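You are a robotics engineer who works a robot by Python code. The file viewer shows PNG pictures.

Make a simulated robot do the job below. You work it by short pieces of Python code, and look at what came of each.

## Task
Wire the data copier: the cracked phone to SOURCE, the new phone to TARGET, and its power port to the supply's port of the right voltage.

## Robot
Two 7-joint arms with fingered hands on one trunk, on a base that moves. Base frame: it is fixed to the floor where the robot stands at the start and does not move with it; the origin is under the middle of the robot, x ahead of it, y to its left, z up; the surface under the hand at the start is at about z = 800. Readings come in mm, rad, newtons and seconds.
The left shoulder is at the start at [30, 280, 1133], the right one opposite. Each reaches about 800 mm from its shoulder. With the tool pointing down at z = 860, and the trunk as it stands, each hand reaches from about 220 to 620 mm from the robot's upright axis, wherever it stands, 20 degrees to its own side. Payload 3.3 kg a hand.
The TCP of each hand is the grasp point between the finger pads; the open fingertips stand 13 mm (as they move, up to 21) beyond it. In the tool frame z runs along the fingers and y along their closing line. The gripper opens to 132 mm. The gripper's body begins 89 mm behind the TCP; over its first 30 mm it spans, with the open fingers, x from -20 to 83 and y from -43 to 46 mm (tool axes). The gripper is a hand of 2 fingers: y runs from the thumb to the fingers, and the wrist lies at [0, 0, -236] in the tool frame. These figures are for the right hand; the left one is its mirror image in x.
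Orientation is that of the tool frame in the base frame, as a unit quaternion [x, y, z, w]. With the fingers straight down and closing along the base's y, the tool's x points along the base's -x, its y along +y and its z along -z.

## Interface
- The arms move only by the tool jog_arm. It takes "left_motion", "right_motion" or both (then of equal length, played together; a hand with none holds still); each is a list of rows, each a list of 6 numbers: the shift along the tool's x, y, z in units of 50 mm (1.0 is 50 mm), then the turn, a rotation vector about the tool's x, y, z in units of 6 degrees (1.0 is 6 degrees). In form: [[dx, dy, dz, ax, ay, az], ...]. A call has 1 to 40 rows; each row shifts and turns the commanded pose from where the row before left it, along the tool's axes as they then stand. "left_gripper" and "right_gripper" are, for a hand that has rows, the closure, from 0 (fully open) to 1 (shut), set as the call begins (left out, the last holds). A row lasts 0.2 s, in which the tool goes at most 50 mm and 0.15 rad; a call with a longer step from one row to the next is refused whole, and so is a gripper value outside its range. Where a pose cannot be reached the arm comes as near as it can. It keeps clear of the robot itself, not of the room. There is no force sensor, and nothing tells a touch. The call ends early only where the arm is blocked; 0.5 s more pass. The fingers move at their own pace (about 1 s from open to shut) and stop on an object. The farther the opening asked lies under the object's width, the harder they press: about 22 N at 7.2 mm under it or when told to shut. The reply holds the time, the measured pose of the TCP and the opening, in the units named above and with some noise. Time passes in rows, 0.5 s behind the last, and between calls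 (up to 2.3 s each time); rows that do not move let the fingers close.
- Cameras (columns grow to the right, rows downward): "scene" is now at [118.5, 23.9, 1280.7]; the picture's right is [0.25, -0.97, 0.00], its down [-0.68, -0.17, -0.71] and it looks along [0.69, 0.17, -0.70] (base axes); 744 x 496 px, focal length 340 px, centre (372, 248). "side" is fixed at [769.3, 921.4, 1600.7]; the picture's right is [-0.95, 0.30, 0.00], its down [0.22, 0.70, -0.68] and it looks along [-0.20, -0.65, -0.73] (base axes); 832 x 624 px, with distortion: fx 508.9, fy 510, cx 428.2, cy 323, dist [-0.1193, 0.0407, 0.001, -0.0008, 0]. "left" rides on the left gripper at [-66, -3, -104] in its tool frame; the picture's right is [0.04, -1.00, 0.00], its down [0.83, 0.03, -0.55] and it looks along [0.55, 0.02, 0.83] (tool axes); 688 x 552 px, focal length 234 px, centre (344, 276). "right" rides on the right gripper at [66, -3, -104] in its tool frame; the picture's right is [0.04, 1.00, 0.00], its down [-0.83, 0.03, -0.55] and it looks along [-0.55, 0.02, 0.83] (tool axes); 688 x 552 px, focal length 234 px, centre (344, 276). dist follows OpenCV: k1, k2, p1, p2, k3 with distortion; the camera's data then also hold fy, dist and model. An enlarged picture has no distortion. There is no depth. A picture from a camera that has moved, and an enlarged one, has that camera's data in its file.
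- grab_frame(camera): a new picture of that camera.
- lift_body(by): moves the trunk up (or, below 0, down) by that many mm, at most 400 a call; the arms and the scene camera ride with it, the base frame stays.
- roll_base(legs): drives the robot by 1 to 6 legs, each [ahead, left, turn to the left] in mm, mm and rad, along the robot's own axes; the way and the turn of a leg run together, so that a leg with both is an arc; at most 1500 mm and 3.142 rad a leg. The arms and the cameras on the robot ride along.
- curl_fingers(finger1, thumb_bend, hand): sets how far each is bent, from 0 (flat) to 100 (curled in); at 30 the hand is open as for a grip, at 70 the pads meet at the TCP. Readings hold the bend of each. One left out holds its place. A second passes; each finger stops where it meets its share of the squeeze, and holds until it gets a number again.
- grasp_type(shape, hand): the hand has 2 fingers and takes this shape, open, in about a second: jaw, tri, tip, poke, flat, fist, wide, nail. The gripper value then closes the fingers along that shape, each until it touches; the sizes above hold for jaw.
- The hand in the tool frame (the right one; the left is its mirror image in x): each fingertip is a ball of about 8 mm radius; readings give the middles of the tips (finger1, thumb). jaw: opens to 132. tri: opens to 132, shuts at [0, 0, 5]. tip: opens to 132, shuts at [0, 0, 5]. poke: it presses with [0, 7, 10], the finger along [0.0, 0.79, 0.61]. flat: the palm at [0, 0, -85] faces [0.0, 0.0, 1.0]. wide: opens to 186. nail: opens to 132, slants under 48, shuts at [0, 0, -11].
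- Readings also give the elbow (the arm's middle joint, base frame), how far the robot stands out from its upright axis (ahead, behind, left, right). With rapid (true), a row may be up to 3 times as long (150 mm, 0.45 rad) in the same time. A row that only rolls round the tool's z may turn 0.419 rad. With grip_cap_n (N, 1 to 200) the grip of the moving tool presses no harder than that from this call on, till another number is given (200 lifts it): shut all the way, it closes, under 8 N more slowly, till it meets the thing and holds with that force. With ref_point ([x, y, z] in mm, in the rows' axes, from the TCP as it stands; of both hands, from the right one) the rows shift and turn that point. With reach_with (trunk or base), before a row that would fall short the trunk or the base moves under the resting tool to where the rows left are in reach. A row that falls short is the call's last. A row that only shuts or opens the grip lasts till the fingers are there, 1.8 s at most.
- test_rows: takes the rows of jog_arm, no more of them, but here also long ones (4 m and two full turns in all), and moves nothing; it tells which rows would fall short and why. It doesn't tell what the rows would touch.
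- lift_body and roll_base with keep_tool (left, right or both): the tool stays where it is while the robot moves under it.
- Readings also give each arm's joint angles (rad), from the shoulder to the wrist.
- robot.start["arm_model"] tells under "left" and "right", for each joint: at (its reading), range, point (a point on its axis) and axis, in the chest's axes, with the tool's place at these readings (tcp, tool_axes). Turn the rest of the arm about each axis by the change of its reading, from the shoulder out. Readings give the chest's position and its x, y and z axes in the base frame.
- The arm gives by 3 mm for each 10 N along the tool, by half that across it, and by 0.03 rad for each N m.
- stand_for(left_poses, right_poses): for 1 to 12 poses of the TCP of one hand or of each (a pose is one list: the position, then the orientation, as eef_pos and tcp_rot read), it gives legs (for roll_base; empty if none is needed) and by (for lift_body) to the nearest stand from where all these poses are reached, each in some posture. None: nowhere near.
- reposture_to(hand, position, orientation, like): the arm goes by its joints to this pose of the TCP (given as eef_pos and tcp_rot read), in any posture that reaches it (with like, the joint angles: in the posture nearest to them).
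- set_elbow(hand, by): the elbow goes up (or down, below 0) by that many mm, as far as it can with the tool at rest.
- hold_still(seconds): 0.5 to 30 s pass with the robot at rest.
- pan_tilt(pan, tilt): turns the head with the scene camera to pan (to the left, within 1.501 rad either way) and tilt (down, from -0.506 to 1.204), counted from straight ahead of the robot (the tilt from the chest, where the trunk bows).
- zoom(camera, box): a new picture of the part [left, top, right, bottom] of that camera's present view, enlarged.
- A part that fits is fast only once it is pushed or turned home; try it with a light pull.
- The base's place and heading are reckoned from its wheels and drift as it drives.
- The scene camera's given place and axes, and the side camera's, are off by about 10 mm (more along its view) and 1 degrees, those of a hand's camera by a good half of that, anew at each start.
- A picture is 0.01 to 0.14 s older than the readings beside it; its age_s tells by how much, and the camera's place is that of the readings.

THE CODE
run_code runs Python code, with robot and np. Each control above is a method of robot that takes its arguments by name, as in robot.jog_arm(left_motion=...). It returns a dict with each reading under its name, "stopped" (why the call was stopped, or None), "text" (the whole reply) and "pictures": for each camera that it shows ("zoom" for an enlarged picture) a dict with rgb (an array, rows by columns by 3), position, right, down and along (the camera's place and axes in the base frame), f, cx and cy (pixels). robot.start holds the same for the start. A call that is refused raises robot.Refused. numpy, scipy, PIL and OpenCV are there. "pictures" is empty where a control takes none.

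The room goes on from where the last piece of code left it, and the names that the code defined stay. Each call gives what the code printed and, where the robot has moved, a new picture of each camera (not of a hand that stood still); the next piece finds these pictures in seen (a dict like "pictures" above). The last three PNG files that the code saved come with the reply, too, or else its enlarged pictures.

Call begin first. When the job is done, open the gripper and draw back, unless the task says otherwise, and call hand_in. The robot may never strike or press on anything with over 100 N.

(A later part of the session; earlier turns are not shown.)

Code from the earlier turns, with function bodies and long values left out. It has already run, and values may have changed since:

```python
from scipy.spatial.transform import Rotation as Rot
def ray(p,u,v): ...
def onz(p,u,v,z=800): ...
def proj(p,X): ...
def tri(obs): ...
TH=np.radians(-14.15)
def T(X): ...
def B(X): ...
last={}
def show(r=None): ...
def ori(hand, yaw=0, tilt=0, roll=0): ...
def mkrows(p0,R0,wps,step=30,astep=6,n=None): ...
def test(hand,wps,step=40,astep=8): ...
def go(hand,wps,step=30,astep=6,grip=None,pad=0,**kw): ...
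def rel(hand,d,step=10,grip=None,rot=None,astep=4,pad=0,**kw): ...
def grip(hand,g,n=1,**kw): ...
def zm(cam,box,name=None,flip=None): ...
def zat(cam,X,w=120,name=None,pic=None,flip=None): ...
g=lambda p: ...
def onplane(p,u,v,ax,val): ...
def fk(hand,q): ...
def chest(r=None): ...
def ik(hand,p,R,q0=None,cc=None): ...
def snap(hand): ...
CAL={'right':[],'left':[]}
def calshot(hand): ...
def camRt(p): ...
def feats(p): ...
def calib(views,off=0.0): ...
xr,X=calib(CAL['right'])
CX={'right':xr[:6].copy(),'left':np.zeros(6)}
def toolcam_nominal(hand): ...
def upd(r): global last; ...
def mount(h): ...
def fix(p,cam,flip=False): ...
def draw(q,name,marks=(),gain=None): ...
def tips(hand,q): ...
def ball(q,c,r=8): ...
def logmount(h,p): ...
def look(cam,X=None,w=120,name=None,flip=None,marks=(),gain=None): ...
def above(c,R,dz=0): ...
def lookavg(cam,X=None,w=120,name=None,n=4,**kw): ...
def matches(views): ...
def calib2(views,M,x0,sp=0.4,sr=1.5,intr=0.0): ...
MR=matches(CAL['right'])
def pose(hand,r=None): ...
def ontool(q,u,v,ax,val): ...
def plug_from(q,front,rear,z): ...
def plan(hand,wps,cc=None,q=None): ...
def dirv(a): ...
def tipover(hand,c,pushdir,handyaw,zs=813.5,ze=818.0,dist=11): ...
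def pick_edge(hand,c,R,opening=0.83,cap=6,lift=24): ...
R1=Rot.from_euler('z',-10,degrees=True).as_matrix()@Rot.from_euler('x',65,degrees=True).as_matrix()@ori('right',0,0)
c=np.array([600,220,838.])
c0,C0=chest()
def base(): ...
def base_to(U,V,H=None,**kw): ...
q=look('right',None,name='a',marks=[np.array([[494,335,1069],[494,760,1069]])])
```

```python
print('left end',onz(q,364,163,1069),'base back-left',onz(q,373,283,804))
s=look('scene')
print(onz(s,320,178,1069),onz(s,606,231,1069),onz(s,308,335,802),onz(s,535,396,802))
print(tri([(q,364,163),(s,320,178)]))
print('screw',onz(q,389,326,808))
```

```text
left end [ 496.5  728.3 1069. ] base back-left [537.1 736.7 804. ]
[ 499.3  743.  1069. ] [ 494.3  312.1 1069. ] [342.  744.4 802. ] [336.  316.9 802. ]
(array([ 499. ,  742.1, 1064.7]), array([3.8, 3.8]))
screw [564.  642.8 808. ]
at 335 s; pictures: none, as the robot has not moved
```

```python
Rs=ori('right',90)
go('right',[([484,525,1110],Rs),([480.5,525,1047],Rs)],step=15)
grip('right',1.0,n=6,grip_cap_n=7)
grip('right',1.0,n=3,grip_cap_n=14)
print(last['right_opening'],last['right_fingertips'])
p0=pose('right')[0]; print(p0)
piv=np.array([337,p0[1],802.]); tipc=p0-[0,0,5]
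def arcpt(a): return piv+Rot.from_euler('y',-a,degrees=True).as_matrix()@(tipc-piv)+[0,0,5]
go('right',[(arcpt(a),Rs) for a in (3,6,9,12,15)],step=6)
print(last['right_opening'],last['right_fingertips']); print(pose('right')[0])
look('right',pose('right')[0],260,'a');
```

```text
3.0 [[-0.1, 7.0, 5.9], [-0.3, -10.4, 3.8]]
[ 480.2  524.6 1046.1]
1.5 [[-0.2, 5.2, 3.8], [-0.4, -8.4, 4.6]]
[ 413.8  525.1 1075.1]
at 345 s; pictures: scene, right, side, a.png
```

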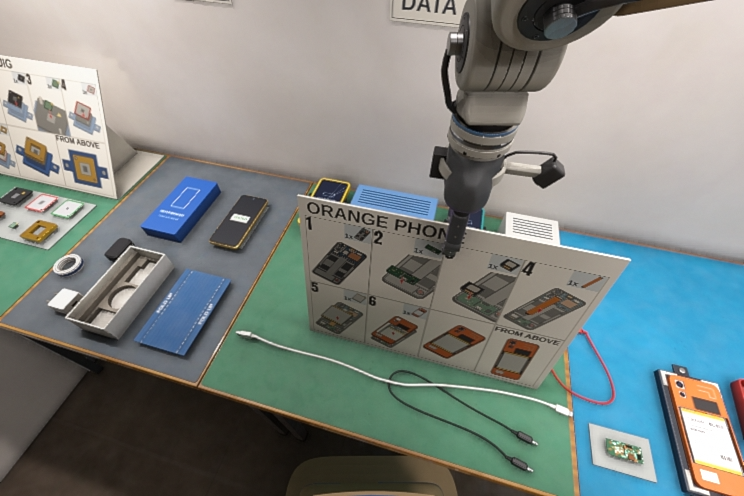

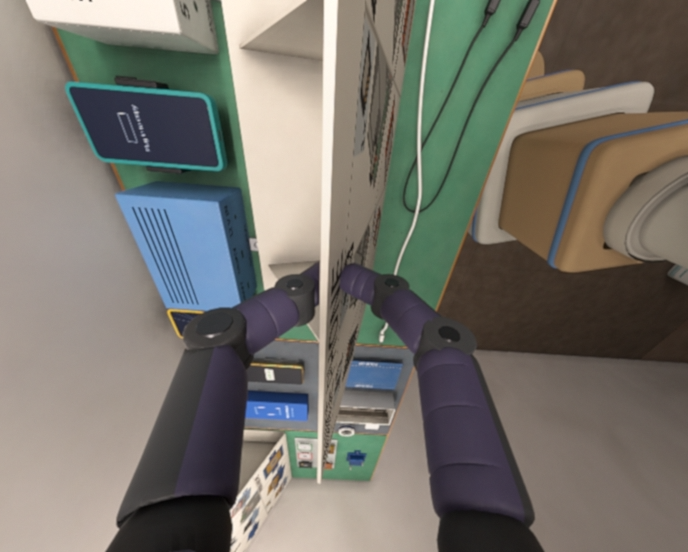

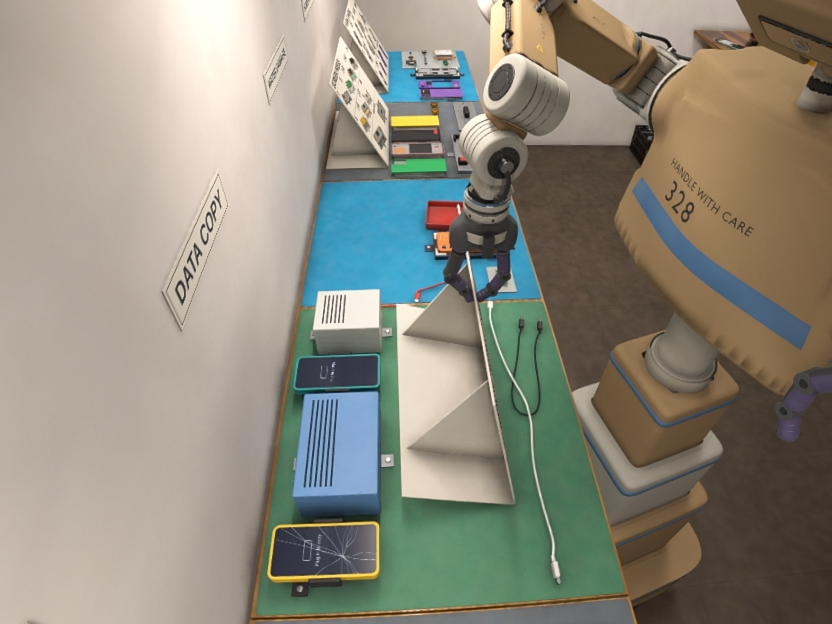

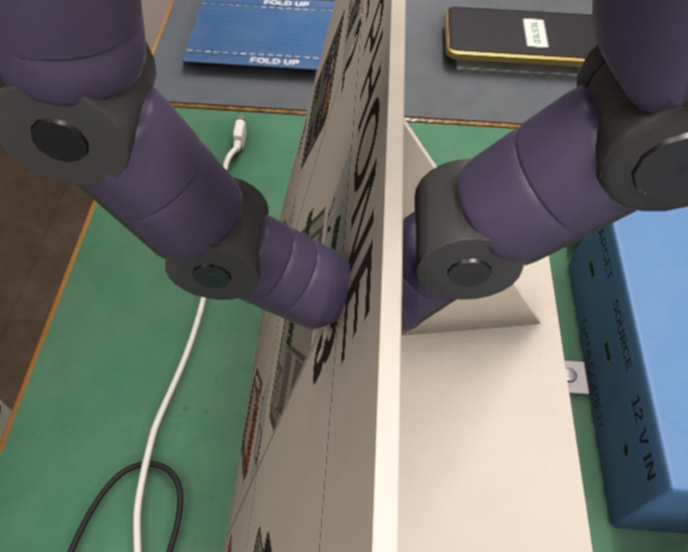

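```python
go('right',[([395,525,1081],Rs),([392,525,1095],Rs)],step=4)
upd(robot.hold_still(seconds=1.5))
print(last['right_opening'],last['right_fingertips']); print(pose('right')[0])
look('right',pose('right')[0],260,'a');
```

```text
1.4 [[-0.2, 5.2, 3.8], [-0.4, -8.4, 4.6]]
[ 391.4  525.  1094.8]
at 349 s; pictures: scene, right, side, a.png
```

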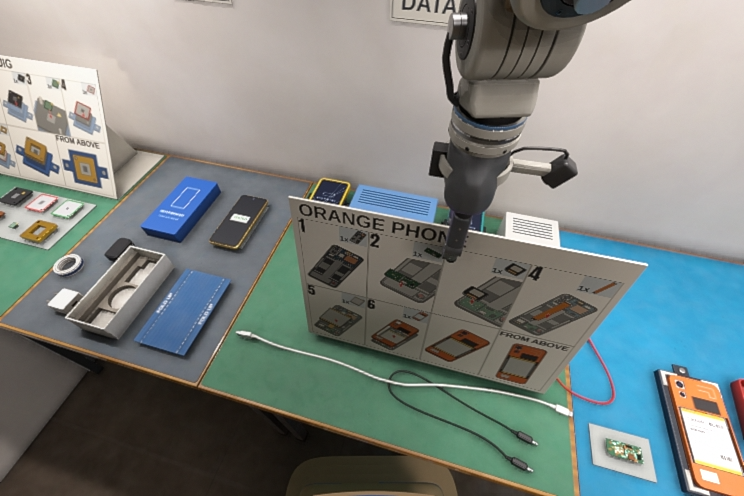

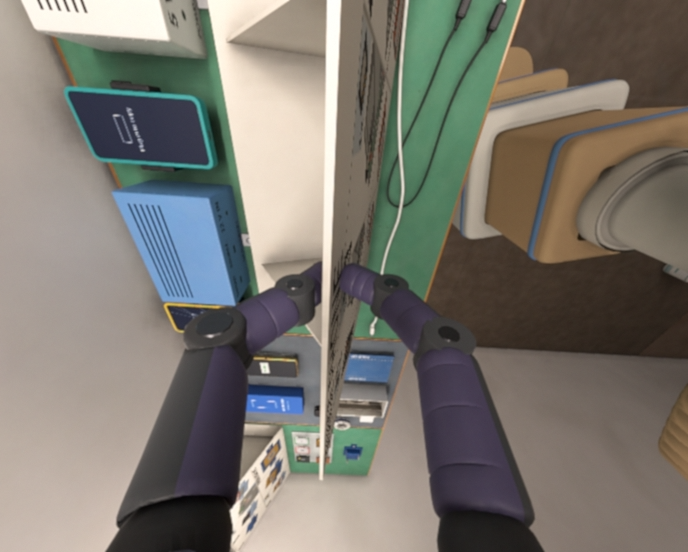

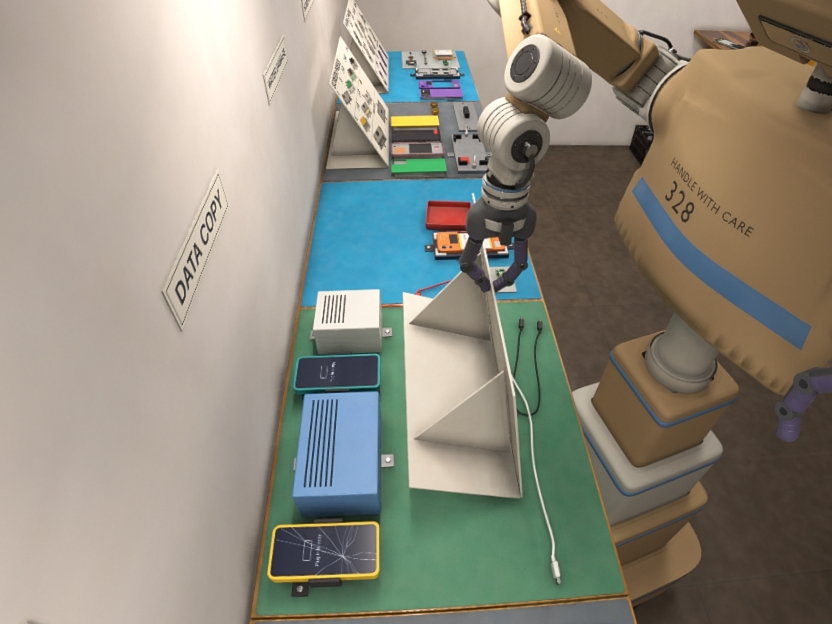

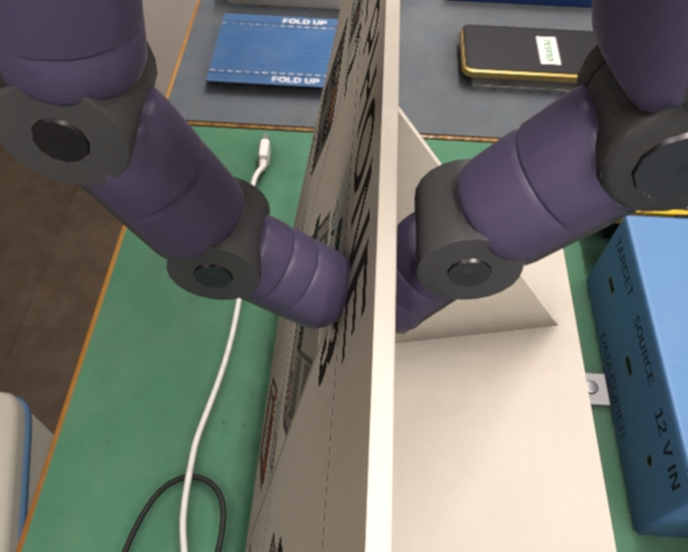

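```python
go('right',[([392,525,1135],Rs)],step=8)
go('right',[([395,500,1135],Rs)],step=6)
go('right',[([400,290,1135],Rs)],step=14)
print(last['right_opening'],last['right_fingertips'])
look('right',pose('right')[0],260,'a');
base_to(20,200)
show()
look('right',pose('right')[0],260,'b');
upd(robot.pan_tilt(pan=-0.6,tilt=0.85))
```

```text
1.9 [[-0.2, 5.2, 3.8], [-0.4, -8.4, 4.6]]
base [ 18.7 204.7  14.7]
left T [ 218.5  609.5 1261.7] x [0.966, 0.258, 0.004] z [0.004, 0.001, -1.0] open 72.3 q [2.913, 0.649, -2.379, 1.93, -1.478, 0.937, 0.894] elb [   1.7  650.9 1525.4]
right T [ 410.8  -32.4 1135.3] x [0.002, -1.0, -0.004] z [-0.005, 0.004, -1.0] open 2.2 q [2.485, 0.812, -2.176, 2.136, -1.344, 0.548, -0.115] elb [ 303.9 -211.1 1461.1]
t 358.7 base [ 18.7 204.7] 14.67 chest [  24.6  203.6 1295.2] travel [-577.0, 184.0]
at 360 s; pictures: scene, right, left, side, a.png, b.png
```

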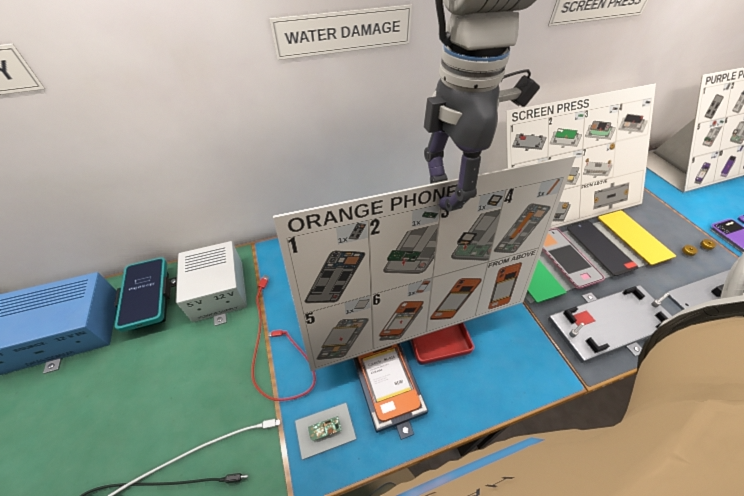

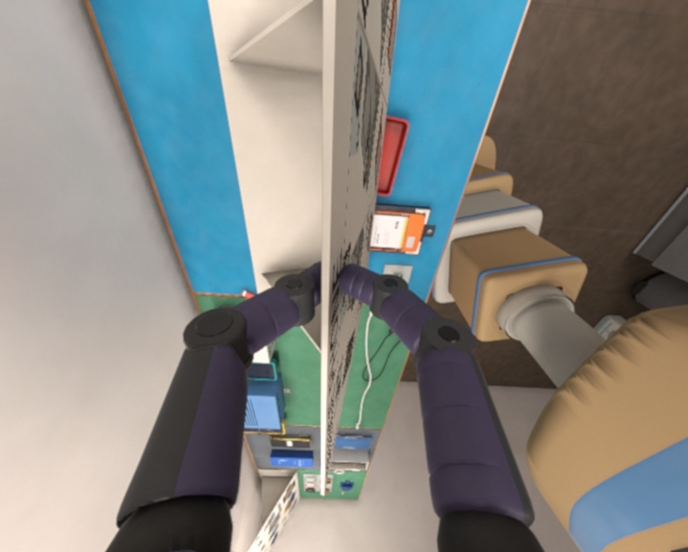

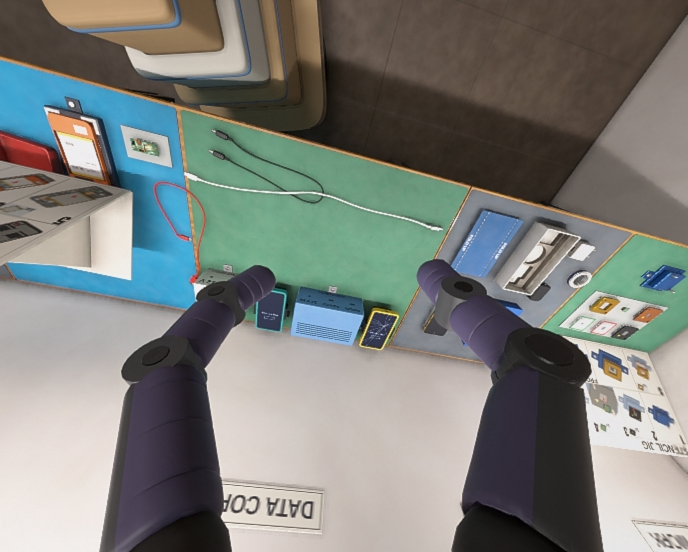

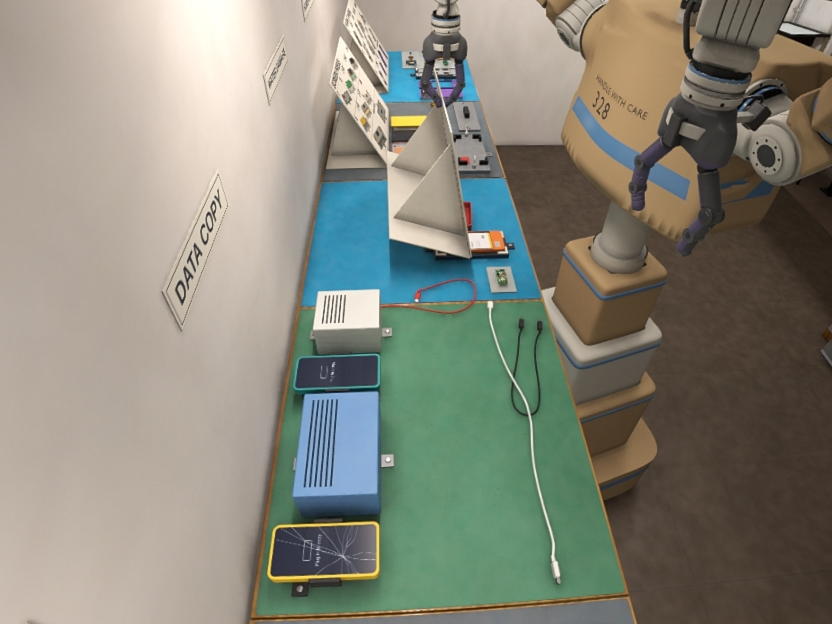

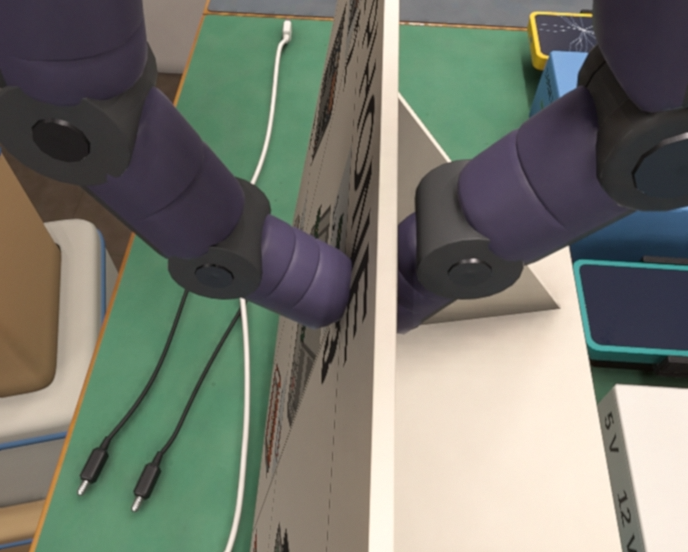

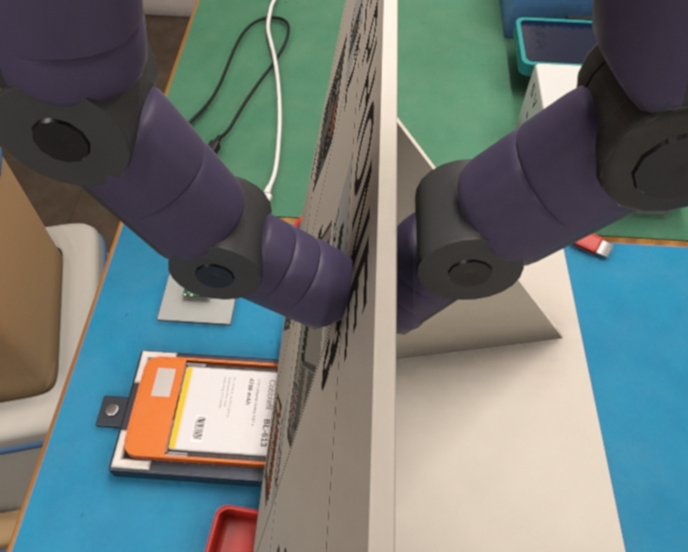

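```python
s=look('scene')
for n,uv in dict(matL=(262,290),matL2=(290,480),matR=(586,387),matR2=(535,312),plate=(537,303),plate2=(566,291),wall=(262,238),tabF=(405,432),screwS=(220,319),redA=(262,283),redC=(279,333)).items(): print(n,onz(s,*uv,802))
l=look('left'); 
sd=look('side')
for n,a,b in [('botL',(314,367),(471,257)),('topL',(274,216),(436,79))]: print(n,tri([(s,*a),(sd,*b)]))
print('SP top-left',onz(s,508,112,1069))
pp=pose('right')[0]
print(onz(s,274,216,pp[2]+22),onz(s,577,156,pp[2]+22))
```

```text
matL [604.8 264.  802. ]
matL2 [231.8 271.4 802. ]
matR [ 190.1 -265.1  802. ]
matR2 [ 352.2 -276.4  802. ]
plate [ 369.4 -294.6  802. ]
plate2 [ 373.6 -375.7  802. ]
wall [765.3 242.3 802. ]
tabF [233.4  76.3 802. ]
screwS [560.6 356.9 802. ]
redA [624.1 261.4 802. ]
redC [487.  245.8 802. ]
botL (array([372.3, 192.4, 857.8]), array([2.5, 2.5]))
topL (array([ 428.2,  173. , 1218.7]), array([43.7, 43.7]))
SP top-left [ 695.1 -349.  1069. ]
[ 434.9  187.8 1157.3] [ 414.1 -241.  1157.3]
at 360 s; pictures: none, as the robot has not moved
```

```python
go('right',[([420,-58,1135],Rs),([545,-62,1130],Rs),([545,-62,1095],Rs)],step=8)
upd(robot.hold_still(seconds=1))
show()
look('side',[560,100,860],200,'a');
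```

```text
left T [ 219.9  610.2 1261.7] x [0.966, 0.258, 0.004] z [0.004, -0.001, -1.0] open 72.3 q [2.915, 0.651, -2.379, 1.934, -1.478, 0.937, 0.895] elb [   2.5  656.4 1528.2]
right T [ 543.5  -62.  1095.1] x [0.0, -1.0, 0.0] z [0.0, 0.0, -1.0] open 1.5 q [2.244, 0.621, -2.409, 1.447, -1.23, 0.569, -0.616] elb [ 352.5 -161.1 1433.3]
t 366.5 base [ 18.8 205. ] 14.67 chest [  25.3  205.4 1294.5] travel [-577.0, 184.0]
at 366 s; pictures: scene, right, side, a.png
```

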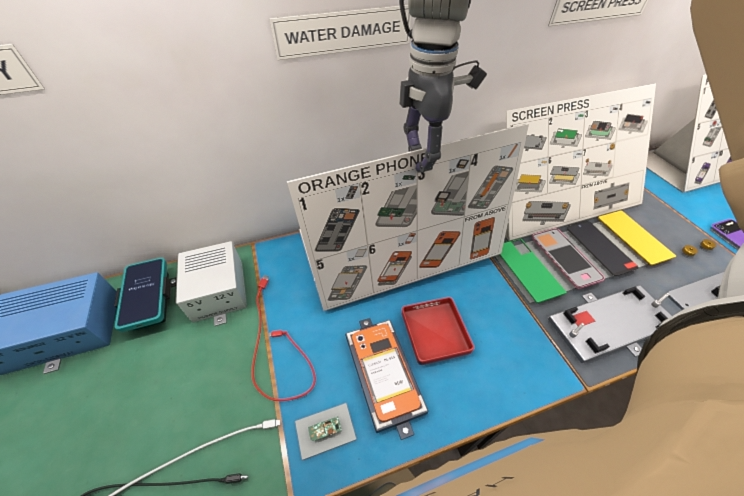

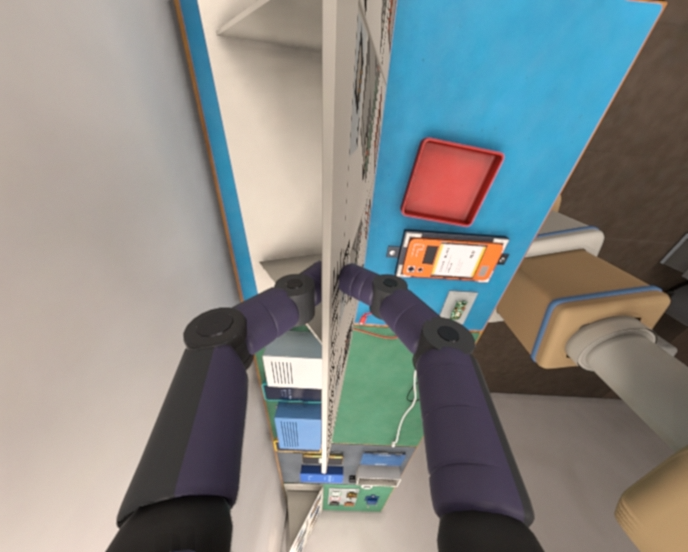

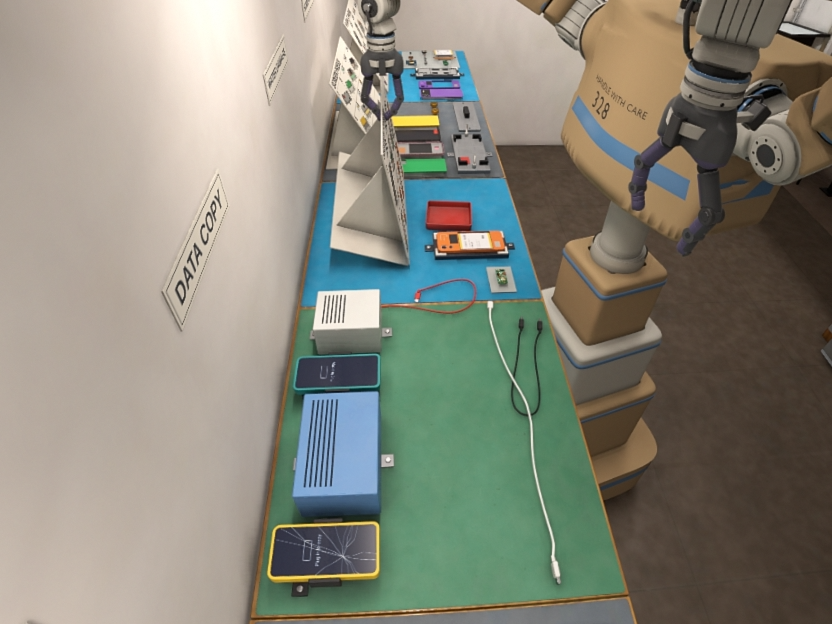

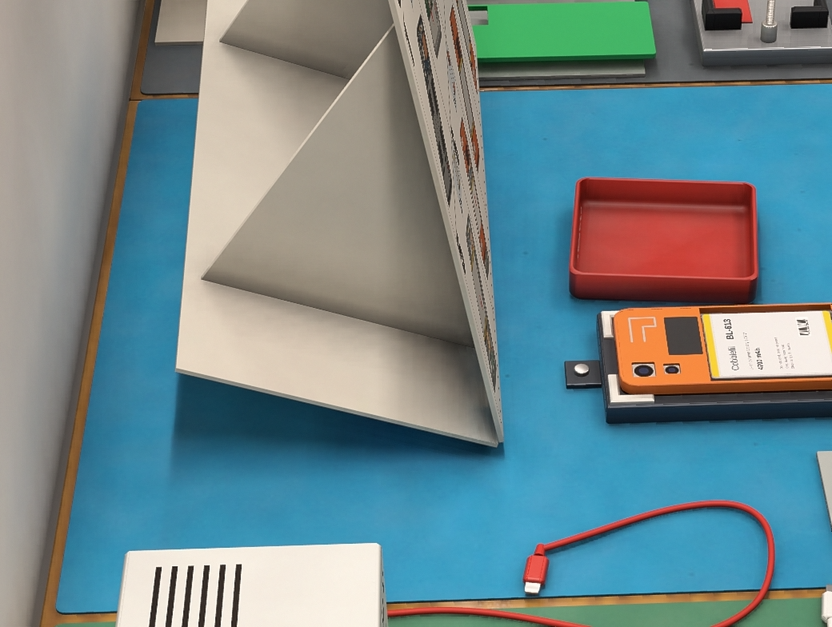

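```python
piv=np.array([493,-62,802.]); r0=np.array([143.2,0,239.1])
def arcpt(a): return piv+Rot.from_euler('y',-a,degrees=True).as_matrix()@r0+[0,0,5]
wp=[([535,-62,1094],Rs),([535,-62,1083.5],Rs)]+[(arcpt(a),Rs) for a in (20,16,12,8,4,0.5)]
test('right',wp)
go('right',wp,step=5)
print(pose('right')[0],last['right_fingertips'])
look('side',[560,100,860],200,'a');
```

```text
right hand would fall short: row 8 (row 8: joint 3 at its end (1 is at the shoulder); short by 10.0 mm and 0.0 rad; another posture of the arm reaches the last pose; with reach_with the robot looks for a place from which the rows are in reach)
right fingertips at the last pose, as now bent (base frame): [[596.0, -215.0, 1044.0], [610.0, -219.0, 1044.0]]
NOTE ['right hand out of reach, approached as far as the arm can: row 27 (row 27: joint 3 at its end (1 is at the shoulder); short by 6.0 mm and 0.0 rad)']
[ 625.7  -61.2 1055.7] [[-0.2, 4.2, 3.0], [0.3, -11.9, 5.0]]
at 372 s; pictures: scene, right, side, a.png
```

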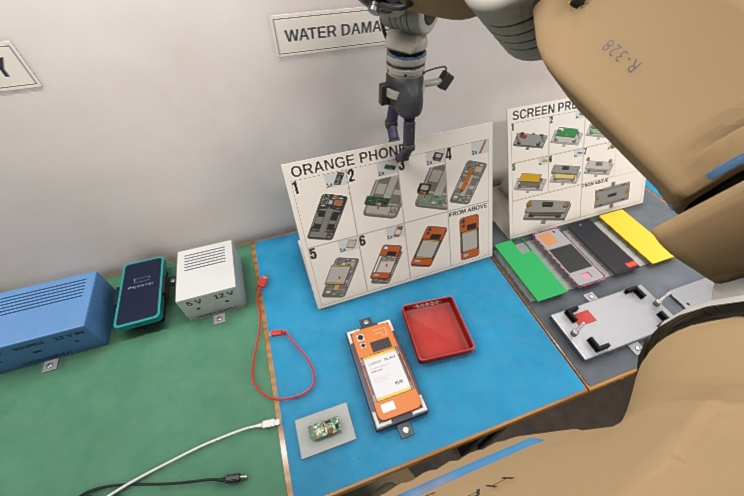

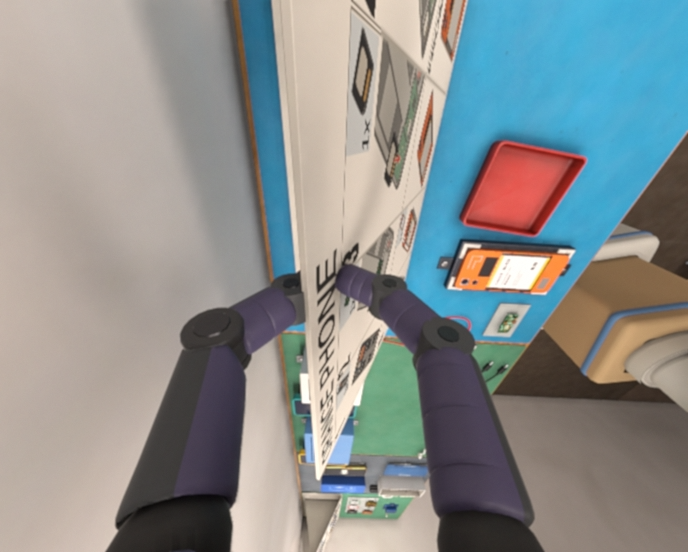

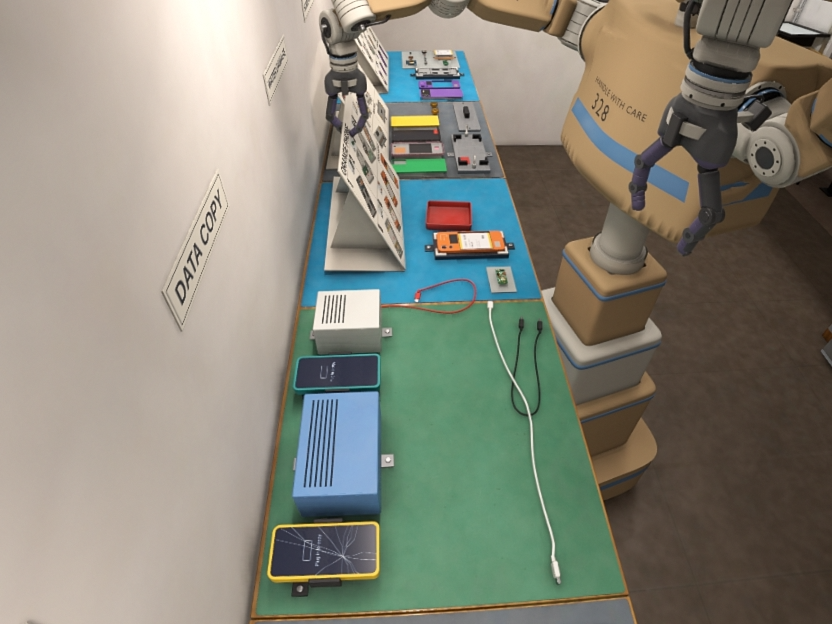

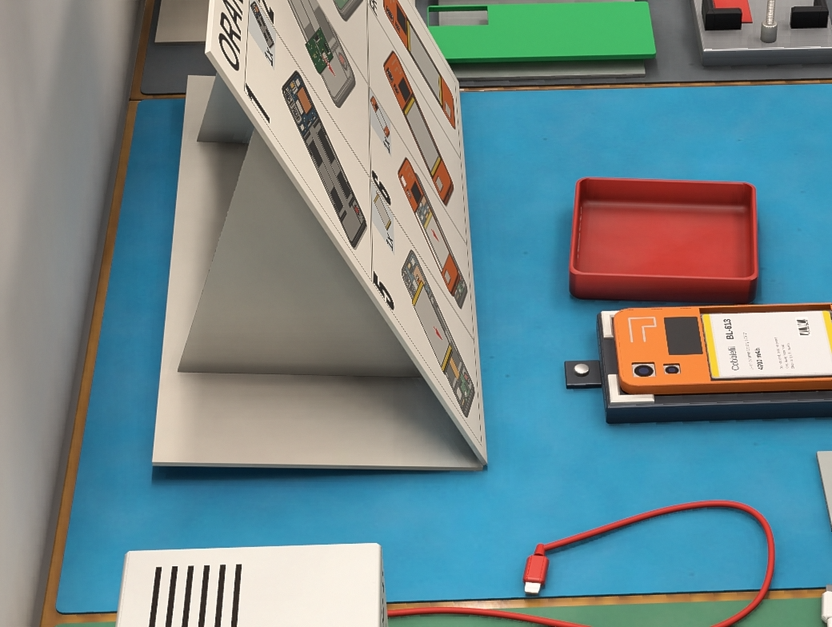

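```python
base_to(26,215,22,keep_tool='right')
p0=pose('right')[0]; print(p0)
wp=[([640,-61,1052],Rs),([650,-61,1046.5],Rs)]
test('right',wp)
```

```text
base [ 28.6 211.8  21.7]
[ 627.2  -61.6 1055.4]
every row is in reach
right fingertips at the last pose, as now bent (base frame): [[610.0, -217.0, 1042.0], [625.0, -221.0, 1041.0]]
at 374 s; pictures: scene, left, side
```

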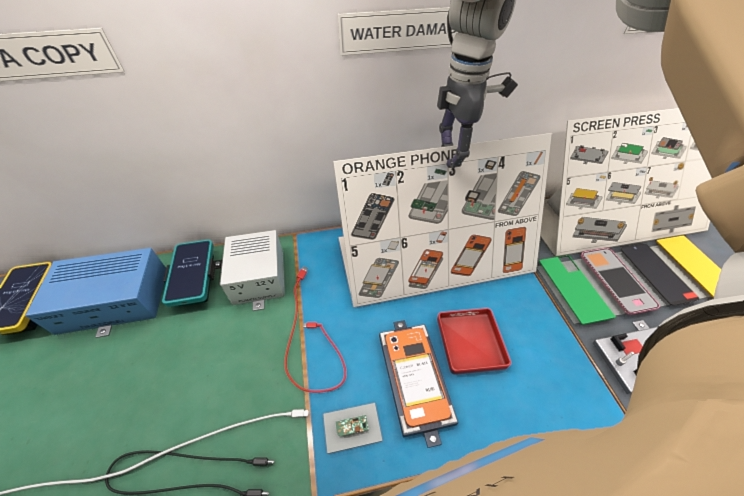

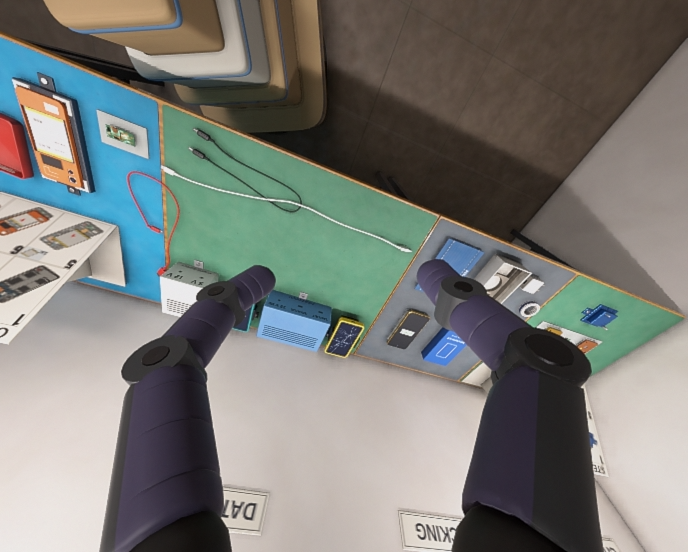

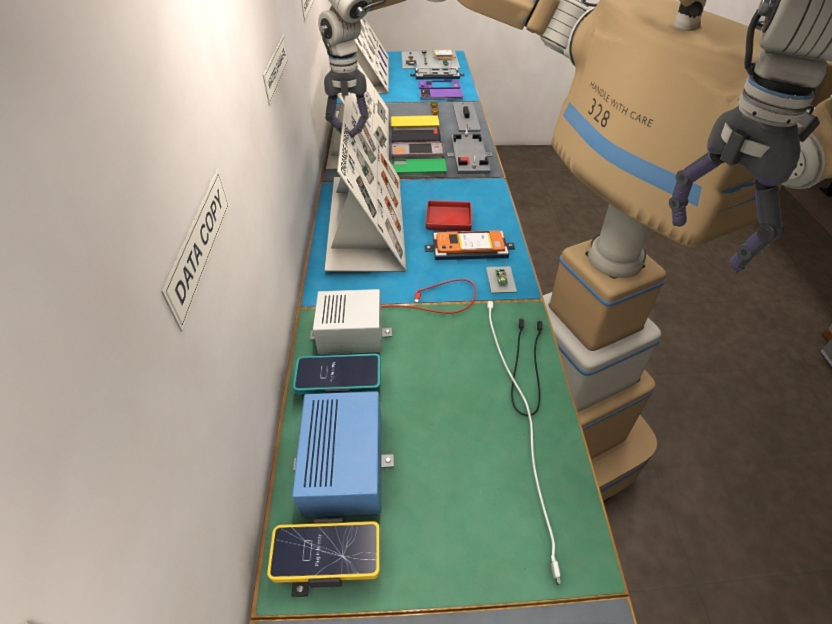

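```python
go('right',wp,step=3)
look('side',[600,140,830],140,'a')
grip('right',1.0,n=2,grip_cap_n=4)
grip('right',0.5,n=4)
look('side',[600,140,830],140,'b')
go('right',[([655,-61,1110],Rs),([520,-20,1160],Rs)],step=15)
show()
```

```text
NOTE ['right hand out of reach, approached as far as the arm can: row 5 (row 5: joint 3, 5 at its end (1 is at the shoulder); short by 13.0 mm and 0.0 rad)']
left T [ 174.   640.6 1261.6] x [0.926, 0.377, 0.002] z [0.003, -0.001, -1.0] open 72.3 q [2.927, 0.637, -2.395, 1.922, -1.477, 0.951, 0.881] elb [ -48.   653.7 1526.2]
right T [ 650.   -60.5 1097.2] x [0.003, -1.0, 0.001] z [0.004, -0.001, -1.0] open 65.8 q [1.981, 0.475, -2.496, 0.585, -1.484, 0.796, -1.215] elb [ 431.8  -51.  1377.1]
t 381.0 base [ 28.6 211.8] 21.66 chest [  32.4  214.5 1292.1] travel [-574.0, 187.0]
at 381 s; pictures: scene, right, side, a.png, b.png
```

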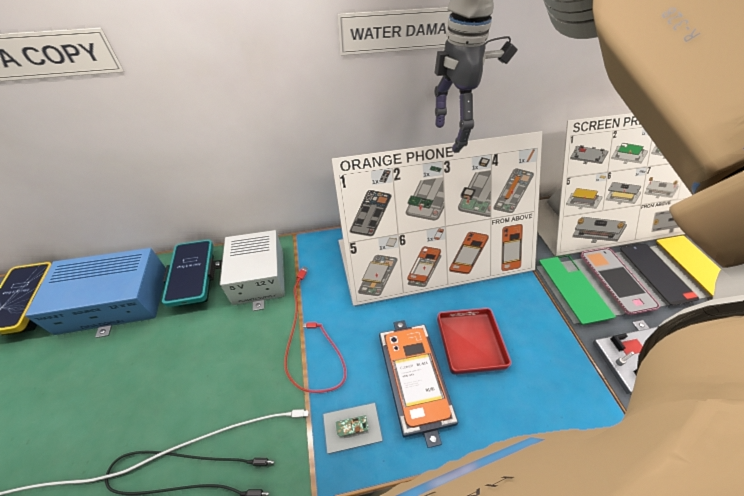

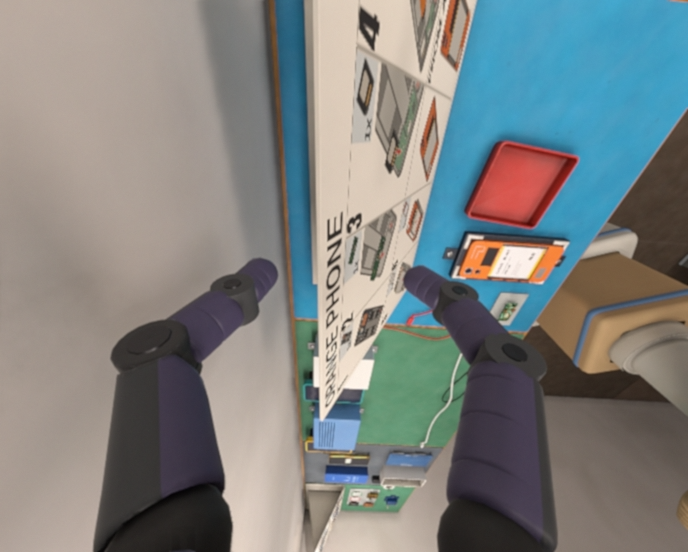

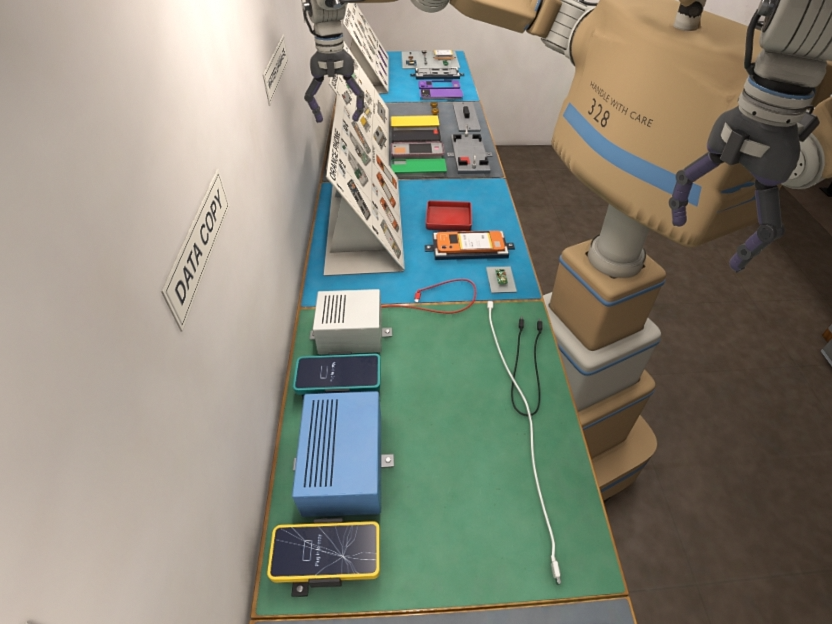

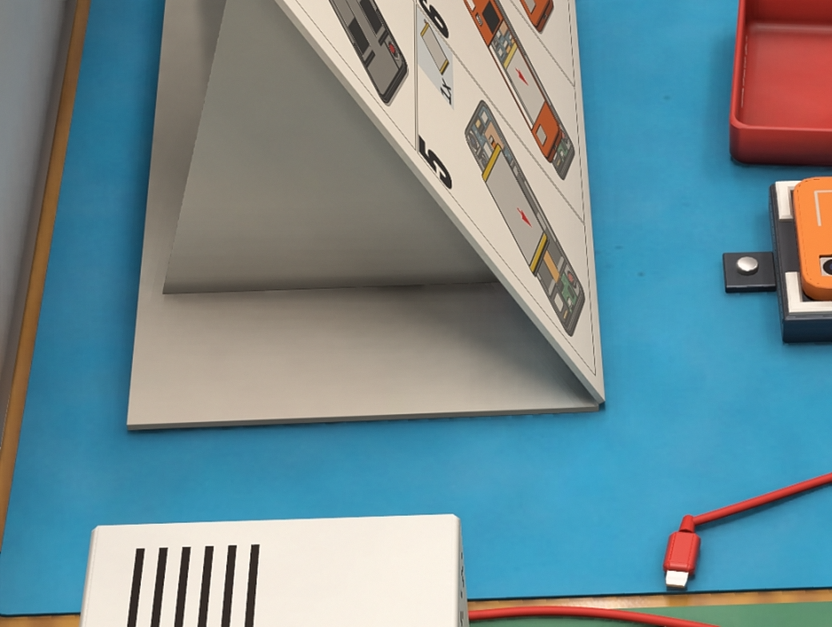

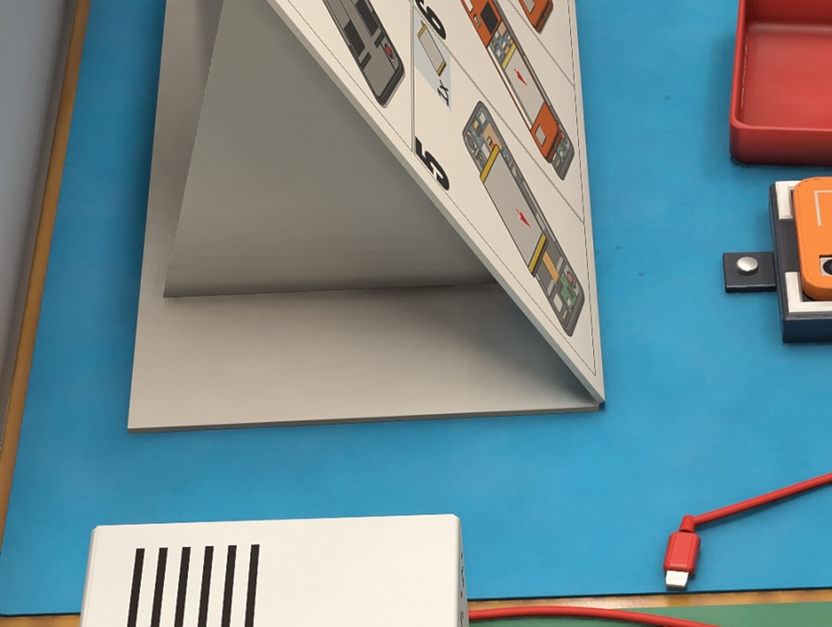

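```python
upd(robot.lift_body(by=40))
go('right',[([560,-40,1135],Rs),([430,60,1130],ori('right',30))],step=25,astep=8)
base_to(15,300,0)
base_to(15,545,0)
upd(robot.pan_tilt(pan=0,tilt=0.85))
upd(robot.lift_body(by=-170))
go('left',[([400,760,1000],ori('left',0))],step=30,grip=0)
go('right',[([420,400,1000],ori('right',0))],step=30,grip=0)
show()
```

```text
base [  9.8 298.6   0.2]
base [ 15.8 547.1   0.4]
left T [399.4 763.  999.4] x [1.0, 0.002, -0.004] z [-0.004, -0.002, -1.0] open 131.1 q [2.421, 0.391, -2.204, 1.876, -1.084, 0.628, 1.405] elb [ 247.2  917.5 1353.3]
right T [ 417.7  401.  1000.7] x [-1.0, -0.002, 0.001] z [-0.001, -0.006, -1.0] open 131.8 q [2.279, 0.194, -2.019, 1.642, -1.23, 0.632, 1.405] elb [ 281.9  234.8 1333.9]
t 398.5 base [ 15.9 546.7] 0.4 chest [  29.2  546.1 1161.6] travel [-444.0, 317.0]
at 399 s; pictures: scene, right, left, side
```

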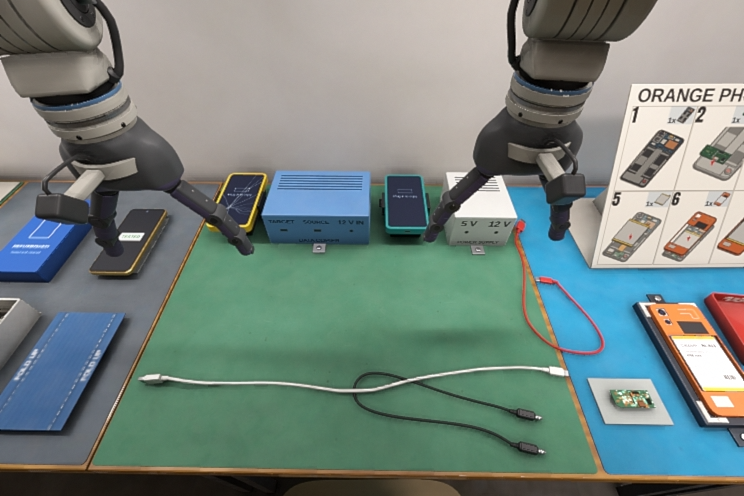

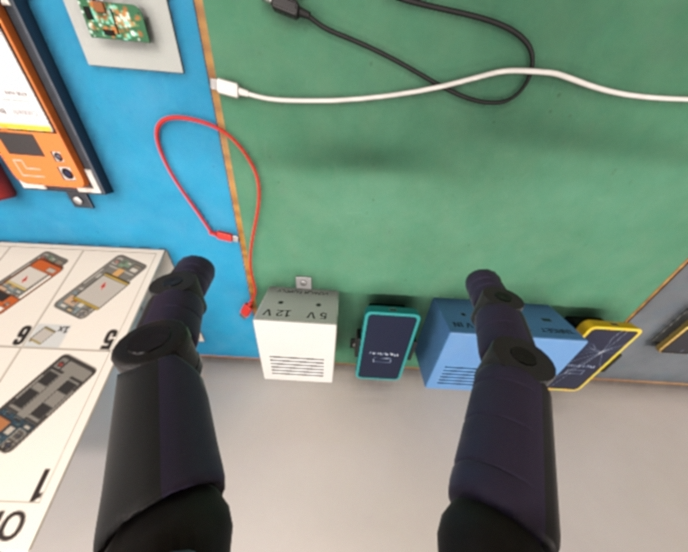

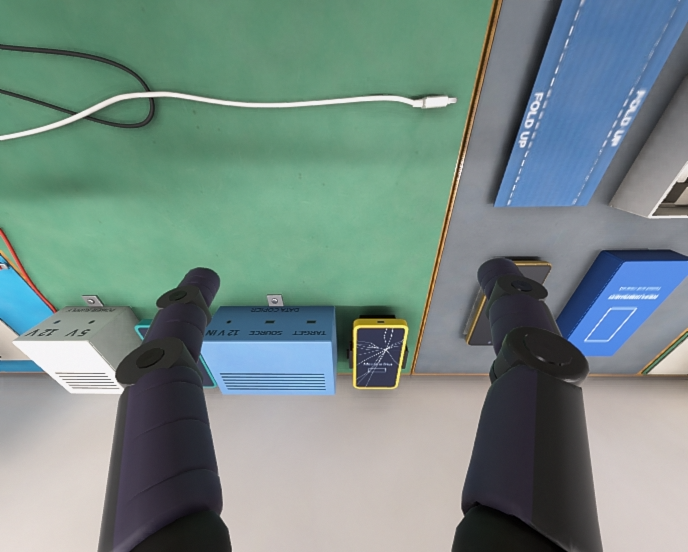

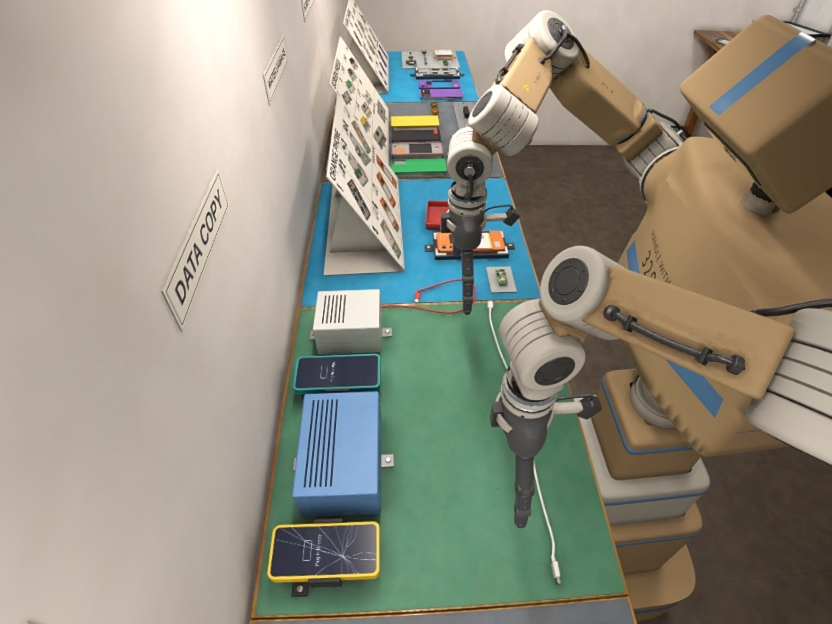

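```python
CAL['left']=[]
poses=[([480,760,930],0,0,0),([500,700,920],-30,10,0),([470,850,930],30,15,0),([450,900,940],70,0,0),([480,880,960],40,-15,10),([500,820,930],-60,0,0),([520,780,940],-100,0,0),([520,800,950],-140,-10,0),([500,760,960],-70,15,15),([460,800,900],0,25,0),([480,740,900],-20,15,-20),([450,820,980],10,0,15)]
for p,y,t,ro in poses:
    r=go('left',[(p,ori('left',y,t,ro))],step=40,astep=8,grip=0)
    calshot('left')
ML=matches(CAL['left']); print(len(ML))
xl,X=calib(CAL['left'])
x=calib2(CAL['left'],ML,xl[:6],0.7,2.5,0)
x2=calib2(CAL['right'],MR,xr[:6],0.7,2.5,0)
```

```text
NOTE ['left hand out of reach, approached as far as the arm can: row 5 (row 5: joint 3, 5 at its end (1 is at the shoulder); short by 8.0 mm and 0.105 rad)']
4083
12 1795 2.62 [1.52, -5.54, 7.36, 3.09, -14.01, -7.67]
4 1665 0.88 [1.11, -5.34, 7.27, 3.42, -14.31, -5.9]
1.5 1531 0.42 [0.83, -5.34, 7.09, 3.33, -13.46, -4.4]
1.0 1450 0.32 [0.74, -5.25, 7.23, 3.79, -13.25, -3.87]
sd [0.28, 0.52, 0.68, 0.96, 1.43, 1.82] view err [0.51, 0.42, 0.48, 0.51, 0.71, 1.04]
0.7 2.5 0 1390 0.363 [0.82, -5.23, 6.78, 3.14, -13.14, -3.82, -0.0, 0.0, 0.0, -0.0]
0.7 2.5 0 1843 0.359 [1.45, -4.92, 4.41, 2.56, -5.27, -10.57, -0.0, -0.0, 0.0, -0.0]
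at 428 s; pictures: scene, left, side
```

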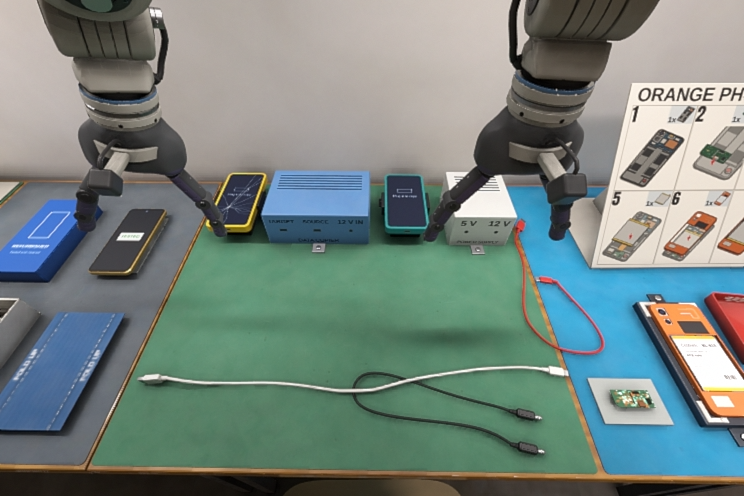

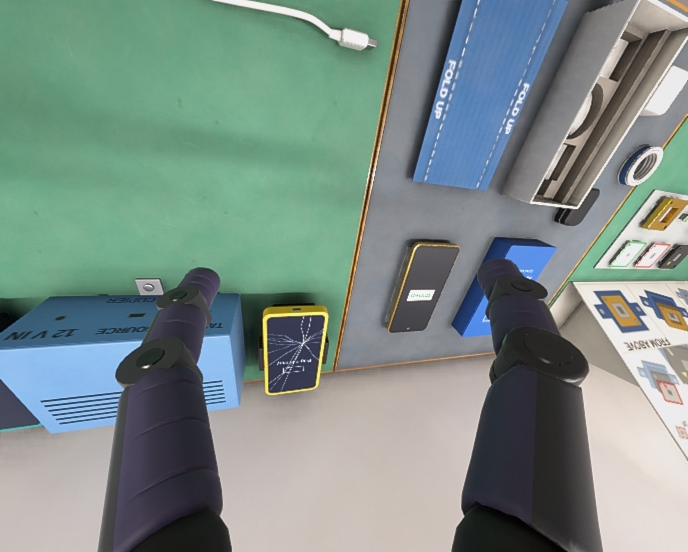

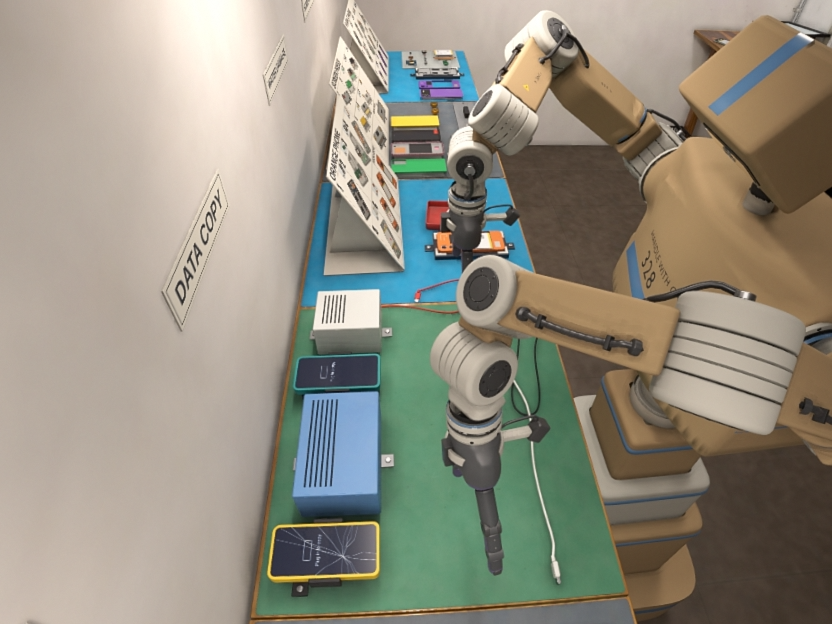

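```python
CX['left']=x[:6].copy(); CX['right']=(xr[:6]+x2[:6])/2
s=look('scene')
for n,uv,z in [('yel',(229,228),835),('T',(283,231),835),('S',(317,231),835),('12in',(351,231),835),('teal',(406,231),835),('12',(497,233),835)]: print(n,onz(s,*uv,z))
go('left',[([510,810,860],ori('left',0,25)),([530,810,835],ori('left',0,30))],step=25,grip=0.2)
Y1=look('left',[578,810,835],110,'a')
go('left',[([525,680,835],ori('left',0,30))],step=25)
T1=look('left',[578,675,840],170,'b')
go('right',[([500,470,870],ori('right',0,25)),([530,470,835],ori('right',0,30))],step=25,grip=0.2)
G1=look('right',[578,470,835],110,'c')
show()
```

```text
yel [590.  820.5 835. ]
T [581.9 715.4 835. ]
S [581.9 650.6 835. ]
12in [581.8 585.7 835. ]
teal [581.7 480.9 835. ]
12 [576.3 308.6 835. ]
left T [523.8 678.4 834.7] x [0.868, -0.001, 0.497] z [0.497, -0.003, -0.868] open 105.0 q [1.801, 0.176, -2.077, 1.67, -1.031, -0.379, 1.471] elb [ 336.2  854.  1198.7]
right T [528.8 472.2 833.7] x [-0.867, 0.001, -0.499] z [0.499, -0.003, -0.867] open 105.8 q [1.862, -0.079, -2.201, 1.504, -0.951, -0.232, 1.599] elb [ 327.4  310.8 1213. ]
t 434.3 base [ 15.9 546.7] 0.4 chest [  30.8  547.  1156.6] travel [-439.0, 322.0]
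at 434 s; pictures: scene, right, left, side, a.png, b.png, c.png
```

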